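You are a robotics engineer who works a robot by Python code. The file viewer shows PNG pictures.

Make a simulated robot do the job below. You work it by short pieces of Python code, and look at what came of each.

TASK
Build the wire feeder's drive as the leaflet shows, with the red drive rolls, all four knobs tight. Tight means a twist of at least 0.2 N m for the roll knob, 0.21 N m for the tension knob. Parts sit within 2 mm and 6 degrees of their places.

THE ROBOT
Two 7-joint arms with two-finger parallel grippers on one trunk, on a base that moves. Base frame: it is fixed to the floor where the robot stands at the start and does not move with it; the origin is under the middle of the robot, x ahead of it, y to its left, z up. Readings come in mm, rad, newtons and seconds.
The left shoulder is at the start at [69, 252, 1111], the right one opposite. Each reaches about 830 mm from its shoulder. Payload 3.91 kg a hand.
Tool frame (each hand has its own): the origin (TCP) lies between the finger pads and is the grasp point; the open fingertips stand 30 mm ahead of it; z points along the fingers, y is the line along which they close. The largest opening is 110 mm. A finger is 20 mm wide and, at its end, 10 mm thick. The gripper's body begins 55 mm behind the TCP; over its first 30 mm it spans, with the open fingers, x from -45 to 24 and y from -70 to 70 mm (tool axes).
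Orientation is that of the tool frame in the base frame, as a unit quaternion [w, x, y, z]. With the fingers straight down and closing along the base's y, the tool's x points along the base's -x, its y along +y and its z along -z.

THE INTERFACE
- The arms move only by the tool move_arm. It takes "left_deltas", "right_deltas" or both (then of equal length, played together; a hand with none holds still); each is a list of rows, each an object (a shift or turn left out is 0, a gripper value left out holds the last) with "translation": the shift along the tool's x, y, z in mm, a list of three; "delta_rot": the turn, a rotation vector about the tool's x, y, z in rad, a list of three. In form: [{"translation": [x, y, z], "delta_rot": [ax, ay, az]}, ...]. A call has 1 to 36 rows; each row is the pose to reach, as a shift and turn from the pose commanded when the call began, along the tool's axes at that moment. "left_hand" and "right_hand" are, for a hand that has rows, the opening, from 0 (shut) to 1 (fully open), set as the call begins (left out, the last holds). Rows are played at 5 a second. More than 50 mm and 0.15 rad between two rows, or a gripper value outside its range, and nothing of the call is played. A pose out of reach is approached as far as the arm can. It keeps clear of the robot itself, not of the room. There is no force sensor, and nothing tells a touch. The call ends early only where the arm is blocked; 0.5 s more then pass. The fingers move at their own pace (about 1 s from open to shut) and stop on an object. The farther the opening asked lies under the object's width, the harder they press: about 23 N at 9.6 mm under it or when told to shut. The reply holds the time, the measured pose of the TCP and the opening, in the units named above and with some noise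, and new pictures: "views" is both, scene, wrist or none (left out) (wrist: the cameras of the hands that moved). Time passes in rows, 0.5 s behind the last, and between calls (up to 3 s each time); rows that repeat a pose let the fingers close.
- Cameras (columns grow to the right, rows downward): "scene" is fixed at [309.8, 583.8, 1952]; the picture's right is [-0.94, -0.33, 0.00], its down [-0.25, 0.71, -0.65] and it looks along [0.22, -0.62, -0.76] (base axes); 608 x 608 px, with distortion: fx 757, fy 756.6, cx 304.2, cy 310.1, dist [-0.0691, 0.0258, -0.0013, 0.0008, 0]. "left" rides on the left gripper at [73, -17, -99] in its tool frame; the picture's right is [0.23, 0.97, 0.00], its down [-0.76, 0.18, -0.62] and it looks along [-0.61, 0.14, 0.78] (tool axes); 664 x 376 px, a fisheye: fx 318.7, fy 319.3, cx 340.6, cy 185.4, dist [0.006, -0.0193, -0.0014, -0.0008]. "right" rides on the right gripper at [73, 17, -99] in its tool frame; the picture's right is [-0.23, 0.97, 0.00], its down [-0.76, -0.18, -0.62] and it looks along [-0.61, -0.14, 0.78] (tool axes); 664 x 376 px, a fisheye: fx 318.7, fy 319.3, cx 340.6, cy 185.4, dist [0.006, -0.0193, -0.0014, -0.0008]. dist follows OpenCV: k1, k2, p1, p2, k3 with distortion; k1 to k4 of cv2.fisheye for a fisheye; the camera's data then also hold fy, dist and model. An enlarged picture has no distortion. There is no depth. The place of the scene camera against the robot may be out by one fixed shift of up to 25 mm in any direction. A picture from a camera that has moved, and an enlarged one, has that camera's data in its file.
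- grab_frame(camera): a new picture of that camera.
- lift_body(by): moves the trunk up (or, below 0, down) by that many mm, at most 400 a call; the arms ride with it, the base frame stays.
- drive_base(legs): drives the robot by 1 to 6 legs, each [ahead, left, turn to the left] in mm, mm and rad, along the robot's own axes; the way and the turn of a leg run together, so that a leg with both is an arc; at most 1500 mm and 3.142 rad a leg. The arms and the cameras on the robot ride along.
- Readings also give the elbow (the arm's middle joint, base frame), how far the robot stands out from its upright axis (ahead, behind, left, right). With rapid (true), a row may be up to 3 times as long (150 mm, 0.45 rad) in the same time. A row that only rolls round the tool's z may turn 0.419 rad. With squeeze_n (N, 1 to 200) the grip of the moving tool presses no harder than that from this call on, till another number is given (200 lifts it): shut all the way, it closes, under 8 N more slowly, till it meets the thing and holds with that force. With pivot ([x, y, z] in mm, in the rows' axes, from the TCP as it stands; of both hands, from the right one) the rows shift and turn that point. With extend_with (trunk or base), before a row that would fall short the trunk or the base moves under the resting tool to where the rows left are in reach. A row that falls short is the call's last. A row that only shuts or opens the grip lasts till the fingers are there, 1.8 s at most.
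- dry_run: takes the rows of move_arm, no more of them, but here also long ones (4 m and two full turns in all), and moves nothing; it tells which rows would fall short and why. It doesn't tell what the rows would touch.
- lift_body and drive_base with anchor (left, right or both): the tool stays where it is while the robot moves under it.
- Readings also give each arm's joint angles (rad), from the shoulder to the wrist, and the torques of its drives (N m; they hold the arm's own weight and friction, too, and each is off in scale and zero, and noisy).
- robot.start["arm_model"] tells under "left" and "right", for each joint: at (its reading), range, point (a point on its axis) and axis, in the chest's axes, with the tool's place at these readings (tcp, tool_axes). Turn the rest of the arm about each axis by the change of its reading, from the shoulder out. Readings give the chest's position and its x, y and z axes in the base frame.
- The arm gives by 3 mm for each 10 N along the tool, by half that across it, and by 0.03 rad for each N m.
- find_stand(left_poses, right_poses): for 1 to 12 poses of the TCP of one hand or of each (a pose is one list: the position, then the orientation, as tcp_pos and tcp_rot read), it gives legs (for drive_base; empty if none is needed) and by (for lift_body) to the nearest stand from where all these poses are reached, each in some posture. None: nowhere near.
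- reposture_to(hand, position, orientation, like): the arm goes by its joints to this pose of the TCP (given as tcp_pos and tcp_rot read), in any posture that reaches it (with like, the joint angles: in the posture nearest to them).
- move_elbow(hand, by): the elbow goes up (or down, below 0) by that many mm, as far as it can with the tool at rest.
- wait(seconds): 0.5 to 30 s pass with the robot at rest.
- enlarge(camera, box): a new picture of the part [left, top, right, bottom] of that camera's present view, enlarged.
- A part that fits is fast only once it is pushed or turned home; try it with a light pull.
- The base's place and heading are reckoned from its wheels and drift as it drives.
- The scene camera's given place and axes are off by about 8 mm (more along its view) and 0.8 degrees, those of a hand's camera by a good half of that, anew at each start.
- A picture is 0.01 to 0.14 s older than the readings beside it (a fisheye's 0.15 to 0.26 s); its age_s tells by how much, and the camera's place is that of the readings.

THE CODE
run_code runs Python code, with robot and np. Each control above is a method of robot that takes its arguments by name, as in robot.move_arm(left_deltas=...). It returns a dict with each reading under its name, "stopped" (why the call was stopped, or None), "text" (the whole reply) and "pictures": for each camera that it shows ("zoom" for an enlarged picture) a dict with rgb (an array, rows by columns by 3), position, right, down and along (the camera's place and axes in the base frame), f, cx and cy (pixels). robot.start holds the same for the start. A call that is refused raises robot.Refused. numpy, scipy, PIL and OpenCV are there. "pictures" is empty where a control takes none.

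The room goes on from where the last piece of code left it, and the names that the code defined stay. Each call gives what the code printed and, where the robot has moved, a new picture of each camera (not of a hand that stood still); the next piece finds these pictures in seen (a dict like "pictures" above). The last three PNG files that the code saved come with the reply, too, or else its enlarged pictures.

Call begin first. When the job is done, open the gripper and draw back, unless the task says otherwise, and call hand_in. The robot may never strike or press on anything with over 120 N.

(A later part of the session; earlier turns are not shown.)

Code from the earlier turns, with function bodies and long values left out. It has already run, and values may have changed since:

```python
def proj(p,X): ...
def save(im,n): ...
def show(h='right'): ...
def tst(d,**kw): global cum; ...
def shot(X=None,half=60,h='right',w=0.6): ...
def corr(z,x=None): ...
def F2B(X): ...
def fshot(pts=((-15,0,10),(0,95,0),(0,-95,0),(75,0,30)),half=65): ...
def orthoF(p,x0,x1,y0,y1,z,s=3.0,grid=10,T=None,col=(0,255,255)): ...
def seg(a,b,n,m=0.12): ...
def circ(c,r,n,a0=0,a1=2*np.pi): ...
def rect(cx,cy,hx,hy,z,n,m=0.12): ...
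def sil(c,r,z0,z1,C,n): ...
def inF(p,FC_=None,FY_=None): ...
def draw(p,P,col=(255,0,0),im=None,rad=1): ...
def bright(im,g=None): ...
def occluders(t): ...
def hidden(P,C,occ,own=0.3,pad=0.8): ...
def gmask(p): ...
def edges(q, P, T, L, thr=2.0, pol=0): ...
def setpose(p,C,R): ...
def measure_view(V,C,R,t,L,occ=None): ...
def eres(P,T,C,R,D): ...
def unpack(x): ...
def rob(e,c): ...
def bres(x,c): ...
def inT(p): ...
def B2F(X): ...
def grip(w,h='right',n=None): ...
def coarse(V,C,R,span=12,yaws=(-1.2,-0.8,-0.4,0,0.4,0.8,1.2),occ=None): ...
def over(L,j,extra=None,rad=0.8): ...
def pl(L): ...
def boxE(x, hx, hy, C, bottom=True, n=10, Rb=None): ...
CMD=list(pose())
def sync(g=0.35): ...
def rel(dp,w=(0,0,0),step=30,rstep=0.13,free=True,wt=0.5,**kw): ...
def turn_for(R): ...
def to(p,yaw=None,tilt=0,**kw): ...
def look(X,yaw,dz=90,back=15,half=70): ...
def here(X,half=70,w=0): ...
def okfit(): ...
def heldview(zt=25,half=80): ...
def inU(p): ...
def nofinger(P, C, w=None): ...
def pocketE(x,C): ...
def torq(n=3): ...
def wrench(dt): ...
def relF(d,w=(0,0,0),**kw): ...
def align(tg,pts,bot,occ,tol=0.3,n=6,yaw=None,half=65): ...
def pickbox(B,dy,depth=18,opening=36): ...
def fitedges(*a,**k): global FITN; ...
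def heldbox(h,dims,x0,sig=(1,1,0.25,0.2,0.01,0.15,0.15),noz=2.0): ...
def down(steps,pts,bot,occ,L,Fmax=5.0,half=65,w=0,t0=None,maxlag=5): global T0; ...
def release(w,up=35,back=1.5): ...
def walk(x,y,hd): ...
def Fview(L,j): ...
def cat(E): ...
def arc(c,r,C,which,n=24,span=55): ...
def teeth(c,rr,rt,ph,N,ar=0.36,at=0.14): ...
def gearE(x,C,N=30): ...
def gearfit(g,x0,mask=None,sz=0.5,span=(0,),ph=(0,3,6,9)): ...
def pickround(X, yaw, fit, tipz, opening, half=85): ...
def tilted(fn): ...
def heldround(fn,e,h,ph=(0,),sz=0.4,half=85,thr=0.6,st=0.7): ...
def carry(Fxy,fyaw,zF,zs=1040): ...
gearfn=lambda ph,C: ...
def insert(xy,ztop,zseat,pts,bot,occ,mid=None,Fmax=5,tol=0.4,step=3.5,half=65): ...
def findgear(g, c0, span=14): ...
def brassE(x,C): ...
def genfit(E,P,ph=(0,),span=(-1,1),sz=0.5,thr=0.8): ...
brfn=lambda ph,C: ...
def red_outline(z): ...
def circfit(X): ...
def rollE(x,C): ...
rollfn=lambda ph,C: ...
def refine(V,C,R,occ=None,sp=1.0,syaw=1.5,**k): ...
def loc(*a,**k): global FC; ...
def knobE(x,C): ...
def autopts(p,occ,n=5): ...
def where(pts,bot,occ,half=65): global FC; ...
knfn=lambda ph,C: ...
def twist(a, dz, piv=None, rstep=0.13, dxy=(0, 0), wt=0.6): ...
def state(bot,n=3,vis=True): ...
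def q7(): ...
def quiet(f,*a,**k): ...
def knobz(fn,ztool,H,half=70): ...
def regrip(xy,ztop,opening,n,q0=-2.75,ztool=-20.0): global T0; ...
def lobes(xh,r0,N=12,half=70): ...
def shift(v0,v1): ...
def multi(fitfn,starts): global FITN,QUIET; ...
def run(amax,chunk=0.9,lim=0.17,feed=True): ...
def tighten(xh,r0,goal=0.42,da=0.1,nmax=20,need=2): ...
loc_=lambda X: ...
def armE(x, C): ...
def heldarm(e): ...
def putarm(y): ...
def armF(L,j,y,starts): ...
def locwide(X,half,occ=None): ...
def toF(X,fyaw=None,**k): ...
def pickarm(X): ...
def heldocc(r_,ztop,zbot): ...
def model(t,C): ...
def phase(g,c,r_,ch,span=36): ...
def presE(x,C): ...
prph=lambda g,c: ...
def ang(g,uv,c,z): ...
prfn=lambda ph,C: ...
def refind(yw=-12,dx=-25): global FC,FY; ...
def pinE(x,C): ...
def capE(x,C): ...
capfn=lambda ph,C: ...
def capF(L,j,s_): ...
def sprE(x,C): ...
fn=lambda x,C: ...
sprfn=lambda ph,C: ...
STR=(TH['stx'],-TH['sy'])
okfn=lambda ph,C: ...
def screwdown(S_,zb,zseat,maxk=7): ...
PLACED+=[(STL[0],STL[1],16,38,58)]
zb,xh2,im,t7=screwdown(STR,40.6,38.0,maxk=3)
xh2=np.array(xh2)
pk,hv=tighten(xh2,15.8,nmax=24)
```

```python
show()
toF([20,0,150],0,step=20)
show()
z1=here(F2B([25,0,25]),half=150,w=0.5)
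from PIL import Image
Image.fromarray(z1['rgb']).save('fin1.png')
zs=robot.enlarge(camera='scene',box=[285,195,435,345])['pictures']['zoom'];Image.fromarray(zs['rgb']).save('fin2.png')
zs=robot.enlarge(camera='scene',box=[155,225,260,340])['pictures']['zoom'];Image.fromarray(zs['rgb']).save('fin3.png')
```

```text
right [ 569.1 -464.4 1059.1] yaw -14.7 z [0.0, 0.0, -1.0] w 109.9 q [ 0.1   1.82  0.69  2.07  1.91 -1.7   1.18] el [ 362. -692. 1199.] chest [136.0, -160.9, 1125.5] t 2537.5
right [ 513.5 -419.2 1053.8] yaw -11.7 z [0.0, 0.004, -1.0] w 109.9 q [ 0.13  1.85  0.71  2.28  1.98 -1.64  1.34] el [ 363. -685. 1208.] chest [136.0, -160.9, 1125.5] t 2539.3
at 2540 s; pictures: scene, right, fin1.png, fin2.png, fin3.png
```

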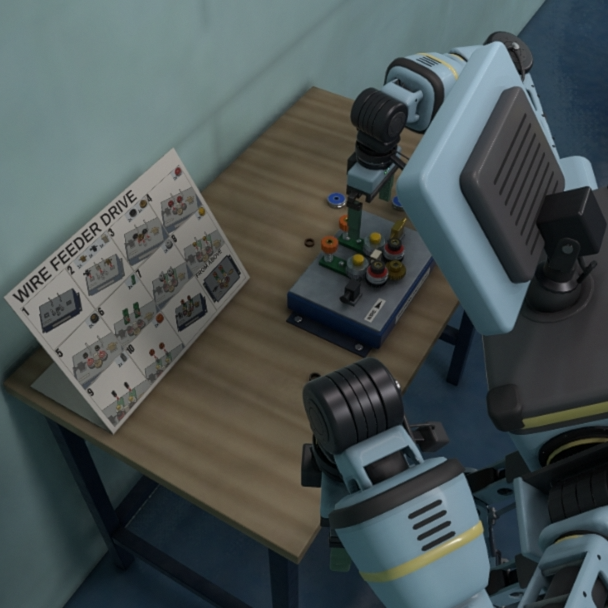

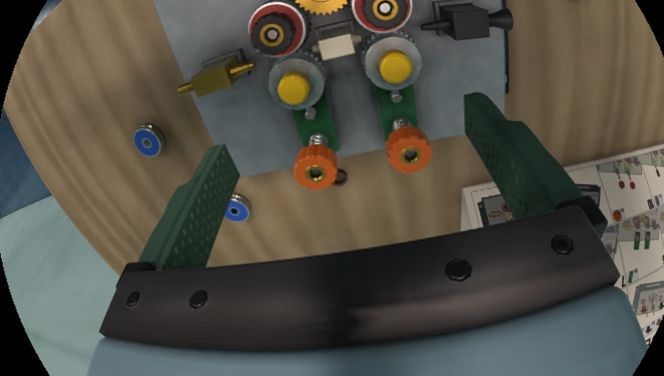

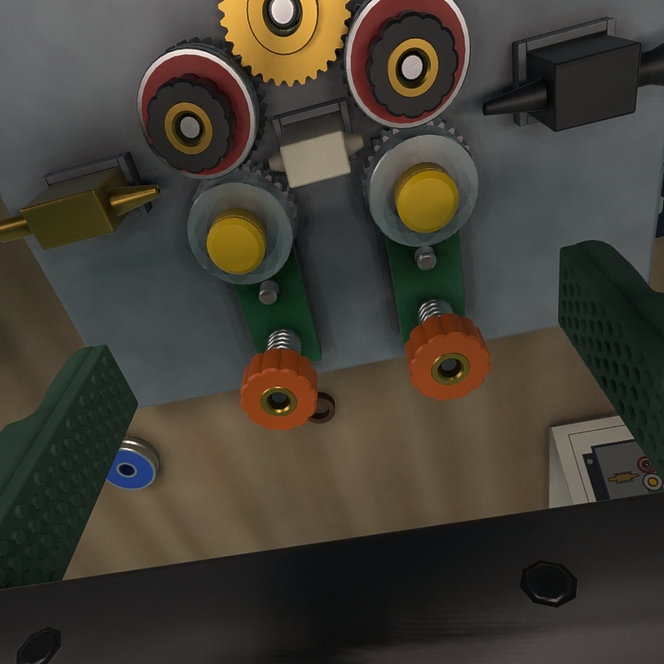

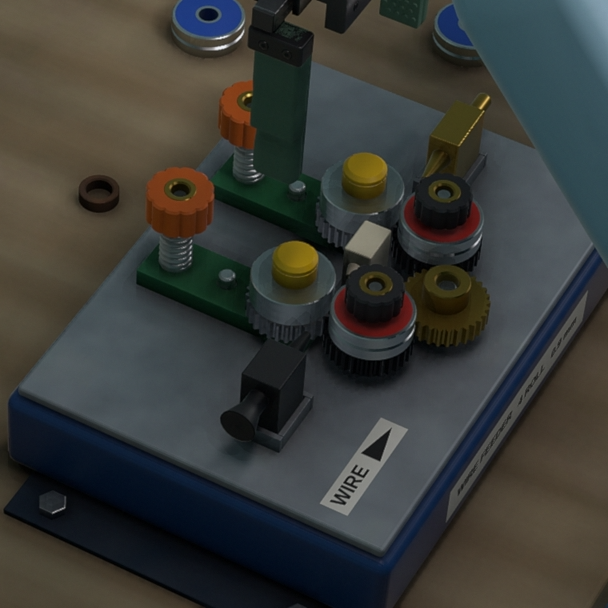

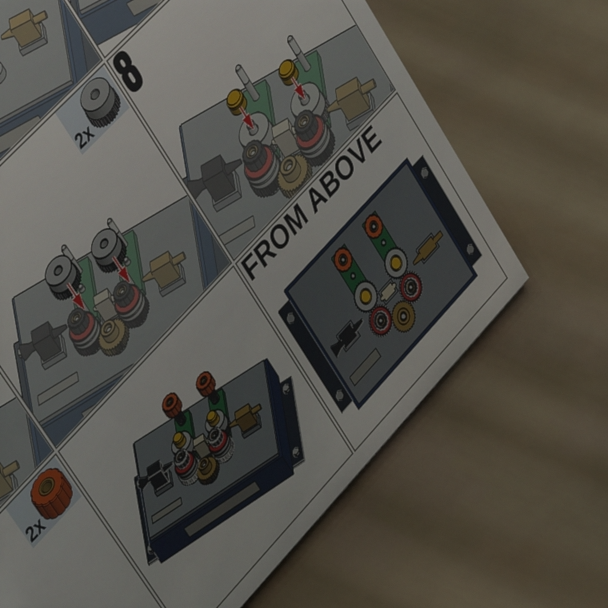

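```python
import cv2
def overlay(z,name):
    im=np.ascontiguousarray(z['rgb'].copy())
    a=np.linspace(0,2*np.pi,40,endpoint=False)
    C=[(81.48,-34.76,7.0,57.8),(81.48,34.76,7.0,57.8),(20.5,-34.6,9,47.5),(20.5,34.6,9,47.5),(20.5,-34.6,19.5,34.7),(20.5,34.6,19.5,34.7),(-20.34,-34.76,7,49.5),(-20.34,34.76,7,49.5),(-20.34,-34.76,19.5,34.3),(-20.34,34.76,19.5,34.3),(-41.57,0,10,32.4)]
    for x,y,r,zz in C:
        for t in a:
            u,v=proj(z,F2B([x+r*np.cos(t),y+r*np.sin(t),zz]))
            cv2.circle(im,(int(round(u)),int(round(v))),1,(0,255,255),-1)
    Image.fromarray(im).save(name)
PLACED.append((81.48276287011264,-34.75782307012602,16,38,58))
toF([-15,0,140],0,step=20)
L=where(None,np.zeros(3),None);pl(L)
z1=here(F2B([20,0,30]),half=125,w=0.5);overlay(z1,'fin1.png')
toF([25,-10,140],90,step=20)
L=where(None,np.zeros(3),None);pl(L)
z2=here(F2B([20,0,30]),half=135,w=0.5);overlay(z2,'fin2.png')
show()
```

```text
loc tcpF [-13.89  -0.21 139.68] n 94 / 126 med 0.074 sd [0.17 0.23 0.24] FC [ 495.09 -414.67  904.58] FY -11.63
loc tcpF [ 24.87 -10.26 140.06] n 234 / 343 med 0.046 sd [0.12 0.18 0.31] FC [ 494.35 -414.59  904.93] FY -11.65
right [ 516.8 -430.4 1045.2] yaw 78.3 z [-0.002, -0.001, -1.0] w 109.9 q [ 0.07  1.79  0.77  2.28  1.94 -1.68 -0.24] el [ 360. -693. 1192.] chest [136.6, -159.9, 1123.6] t 2545.6
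at 2546 s; pictures: scene, right, fin1.png, fin2.png
```

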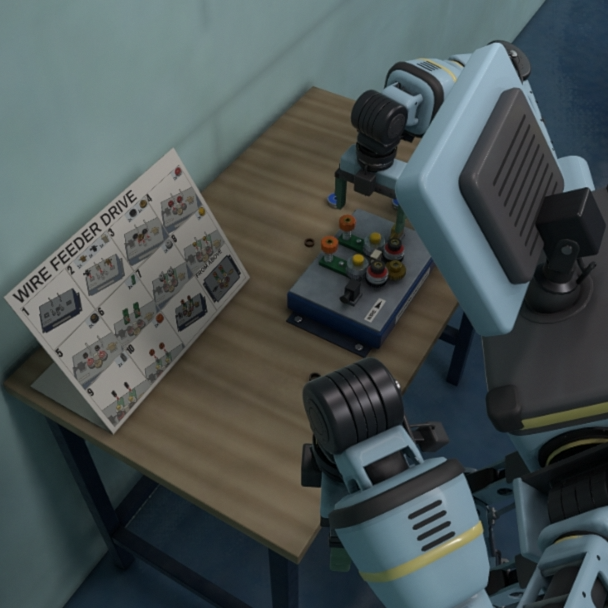

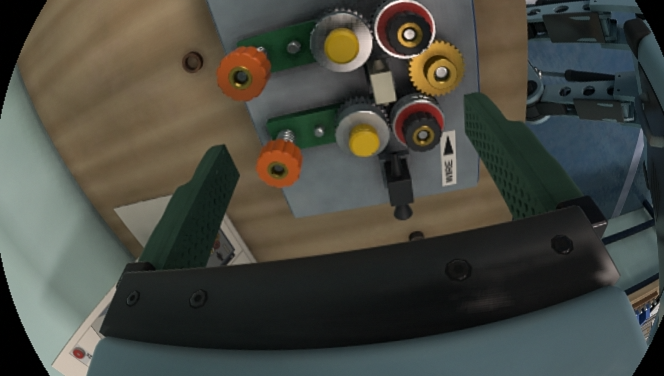

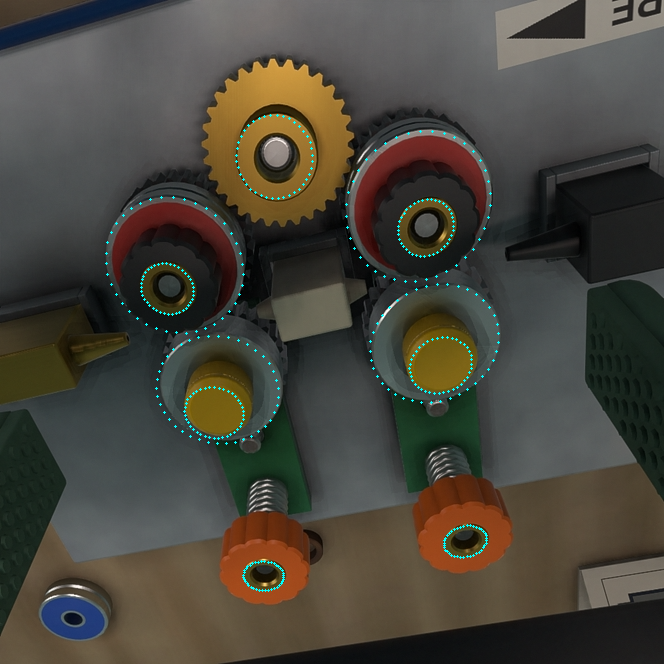

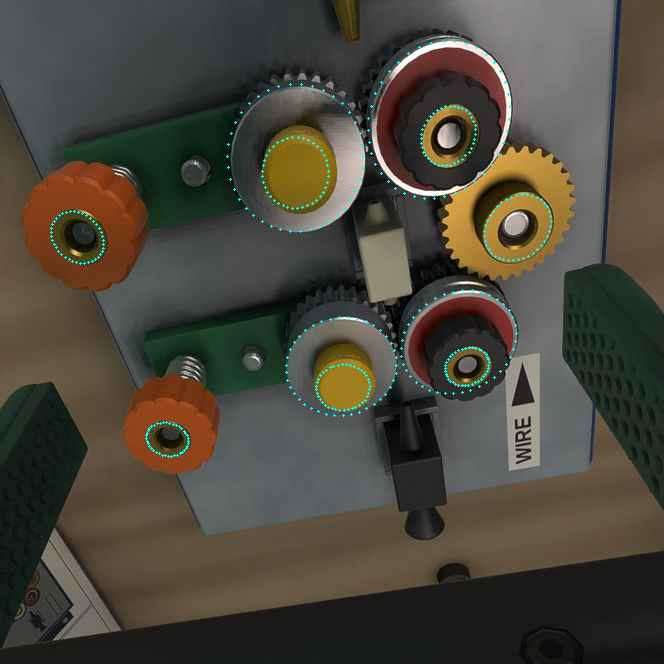

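```python
ok=rel([0,0,110],step=20);show()
ok=ok and rel([10,-110,0],step=20);show();show('left')
zs=robot.enlarge(camera='scene',box=[280,185,440,345])['pictures']['zoom'];Image.fromarray(zs['rgb']).save('fin2.png')
```

```text
right [ 517.  -429.2 1154. ] yaw 78.3 z [0.001, -0.002, -1.0] w 109.9 q [ 0.18  1.94  0.91  2.08  2.17 -1.86 -0.28] el [ 360. -673. 1243.] chest [136.6, -160.0, 1124.0] t 2547.7
right [ 527.5 -539.4 1153.5] yaw 78.3 z [0.001, -0.002, -1.0] w 109.9 q [ 0.75  1.78  0.34  1.96  2.02 -2.02 -0.6 ] el [ 313. -708. 1200.] chest [136.2, -160.7, 1124.9] t 2549.8
left [ 375.5  216.2 1200.3] yaw 15.5 z [-0.002, -0.002, -1.0] w 110.0 q [ 2.77  1.02 -1.54  1.91 -0.98  2.01 -2.11] el [ 161.  386. 1246.] chest [136.2, -160.7, 1124.9] t 2549.8
at 2550 s; pictures: scene, right, fin2.png
```

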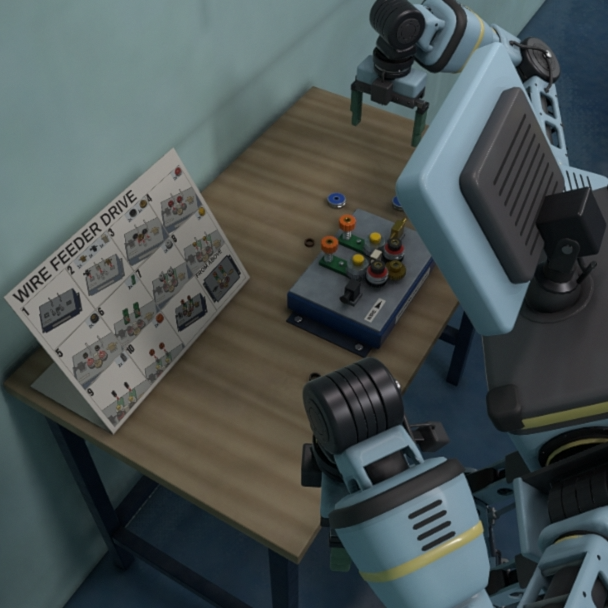

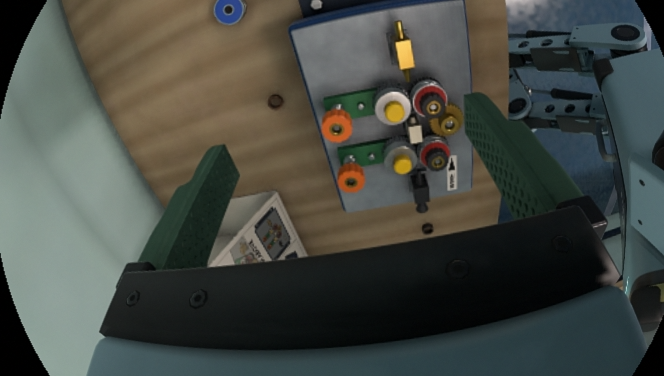

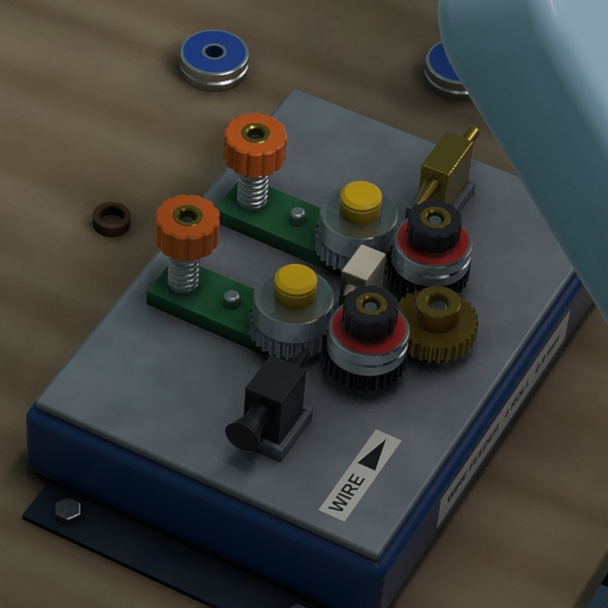

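Request:
hand_in()

```text
Handed in.
```

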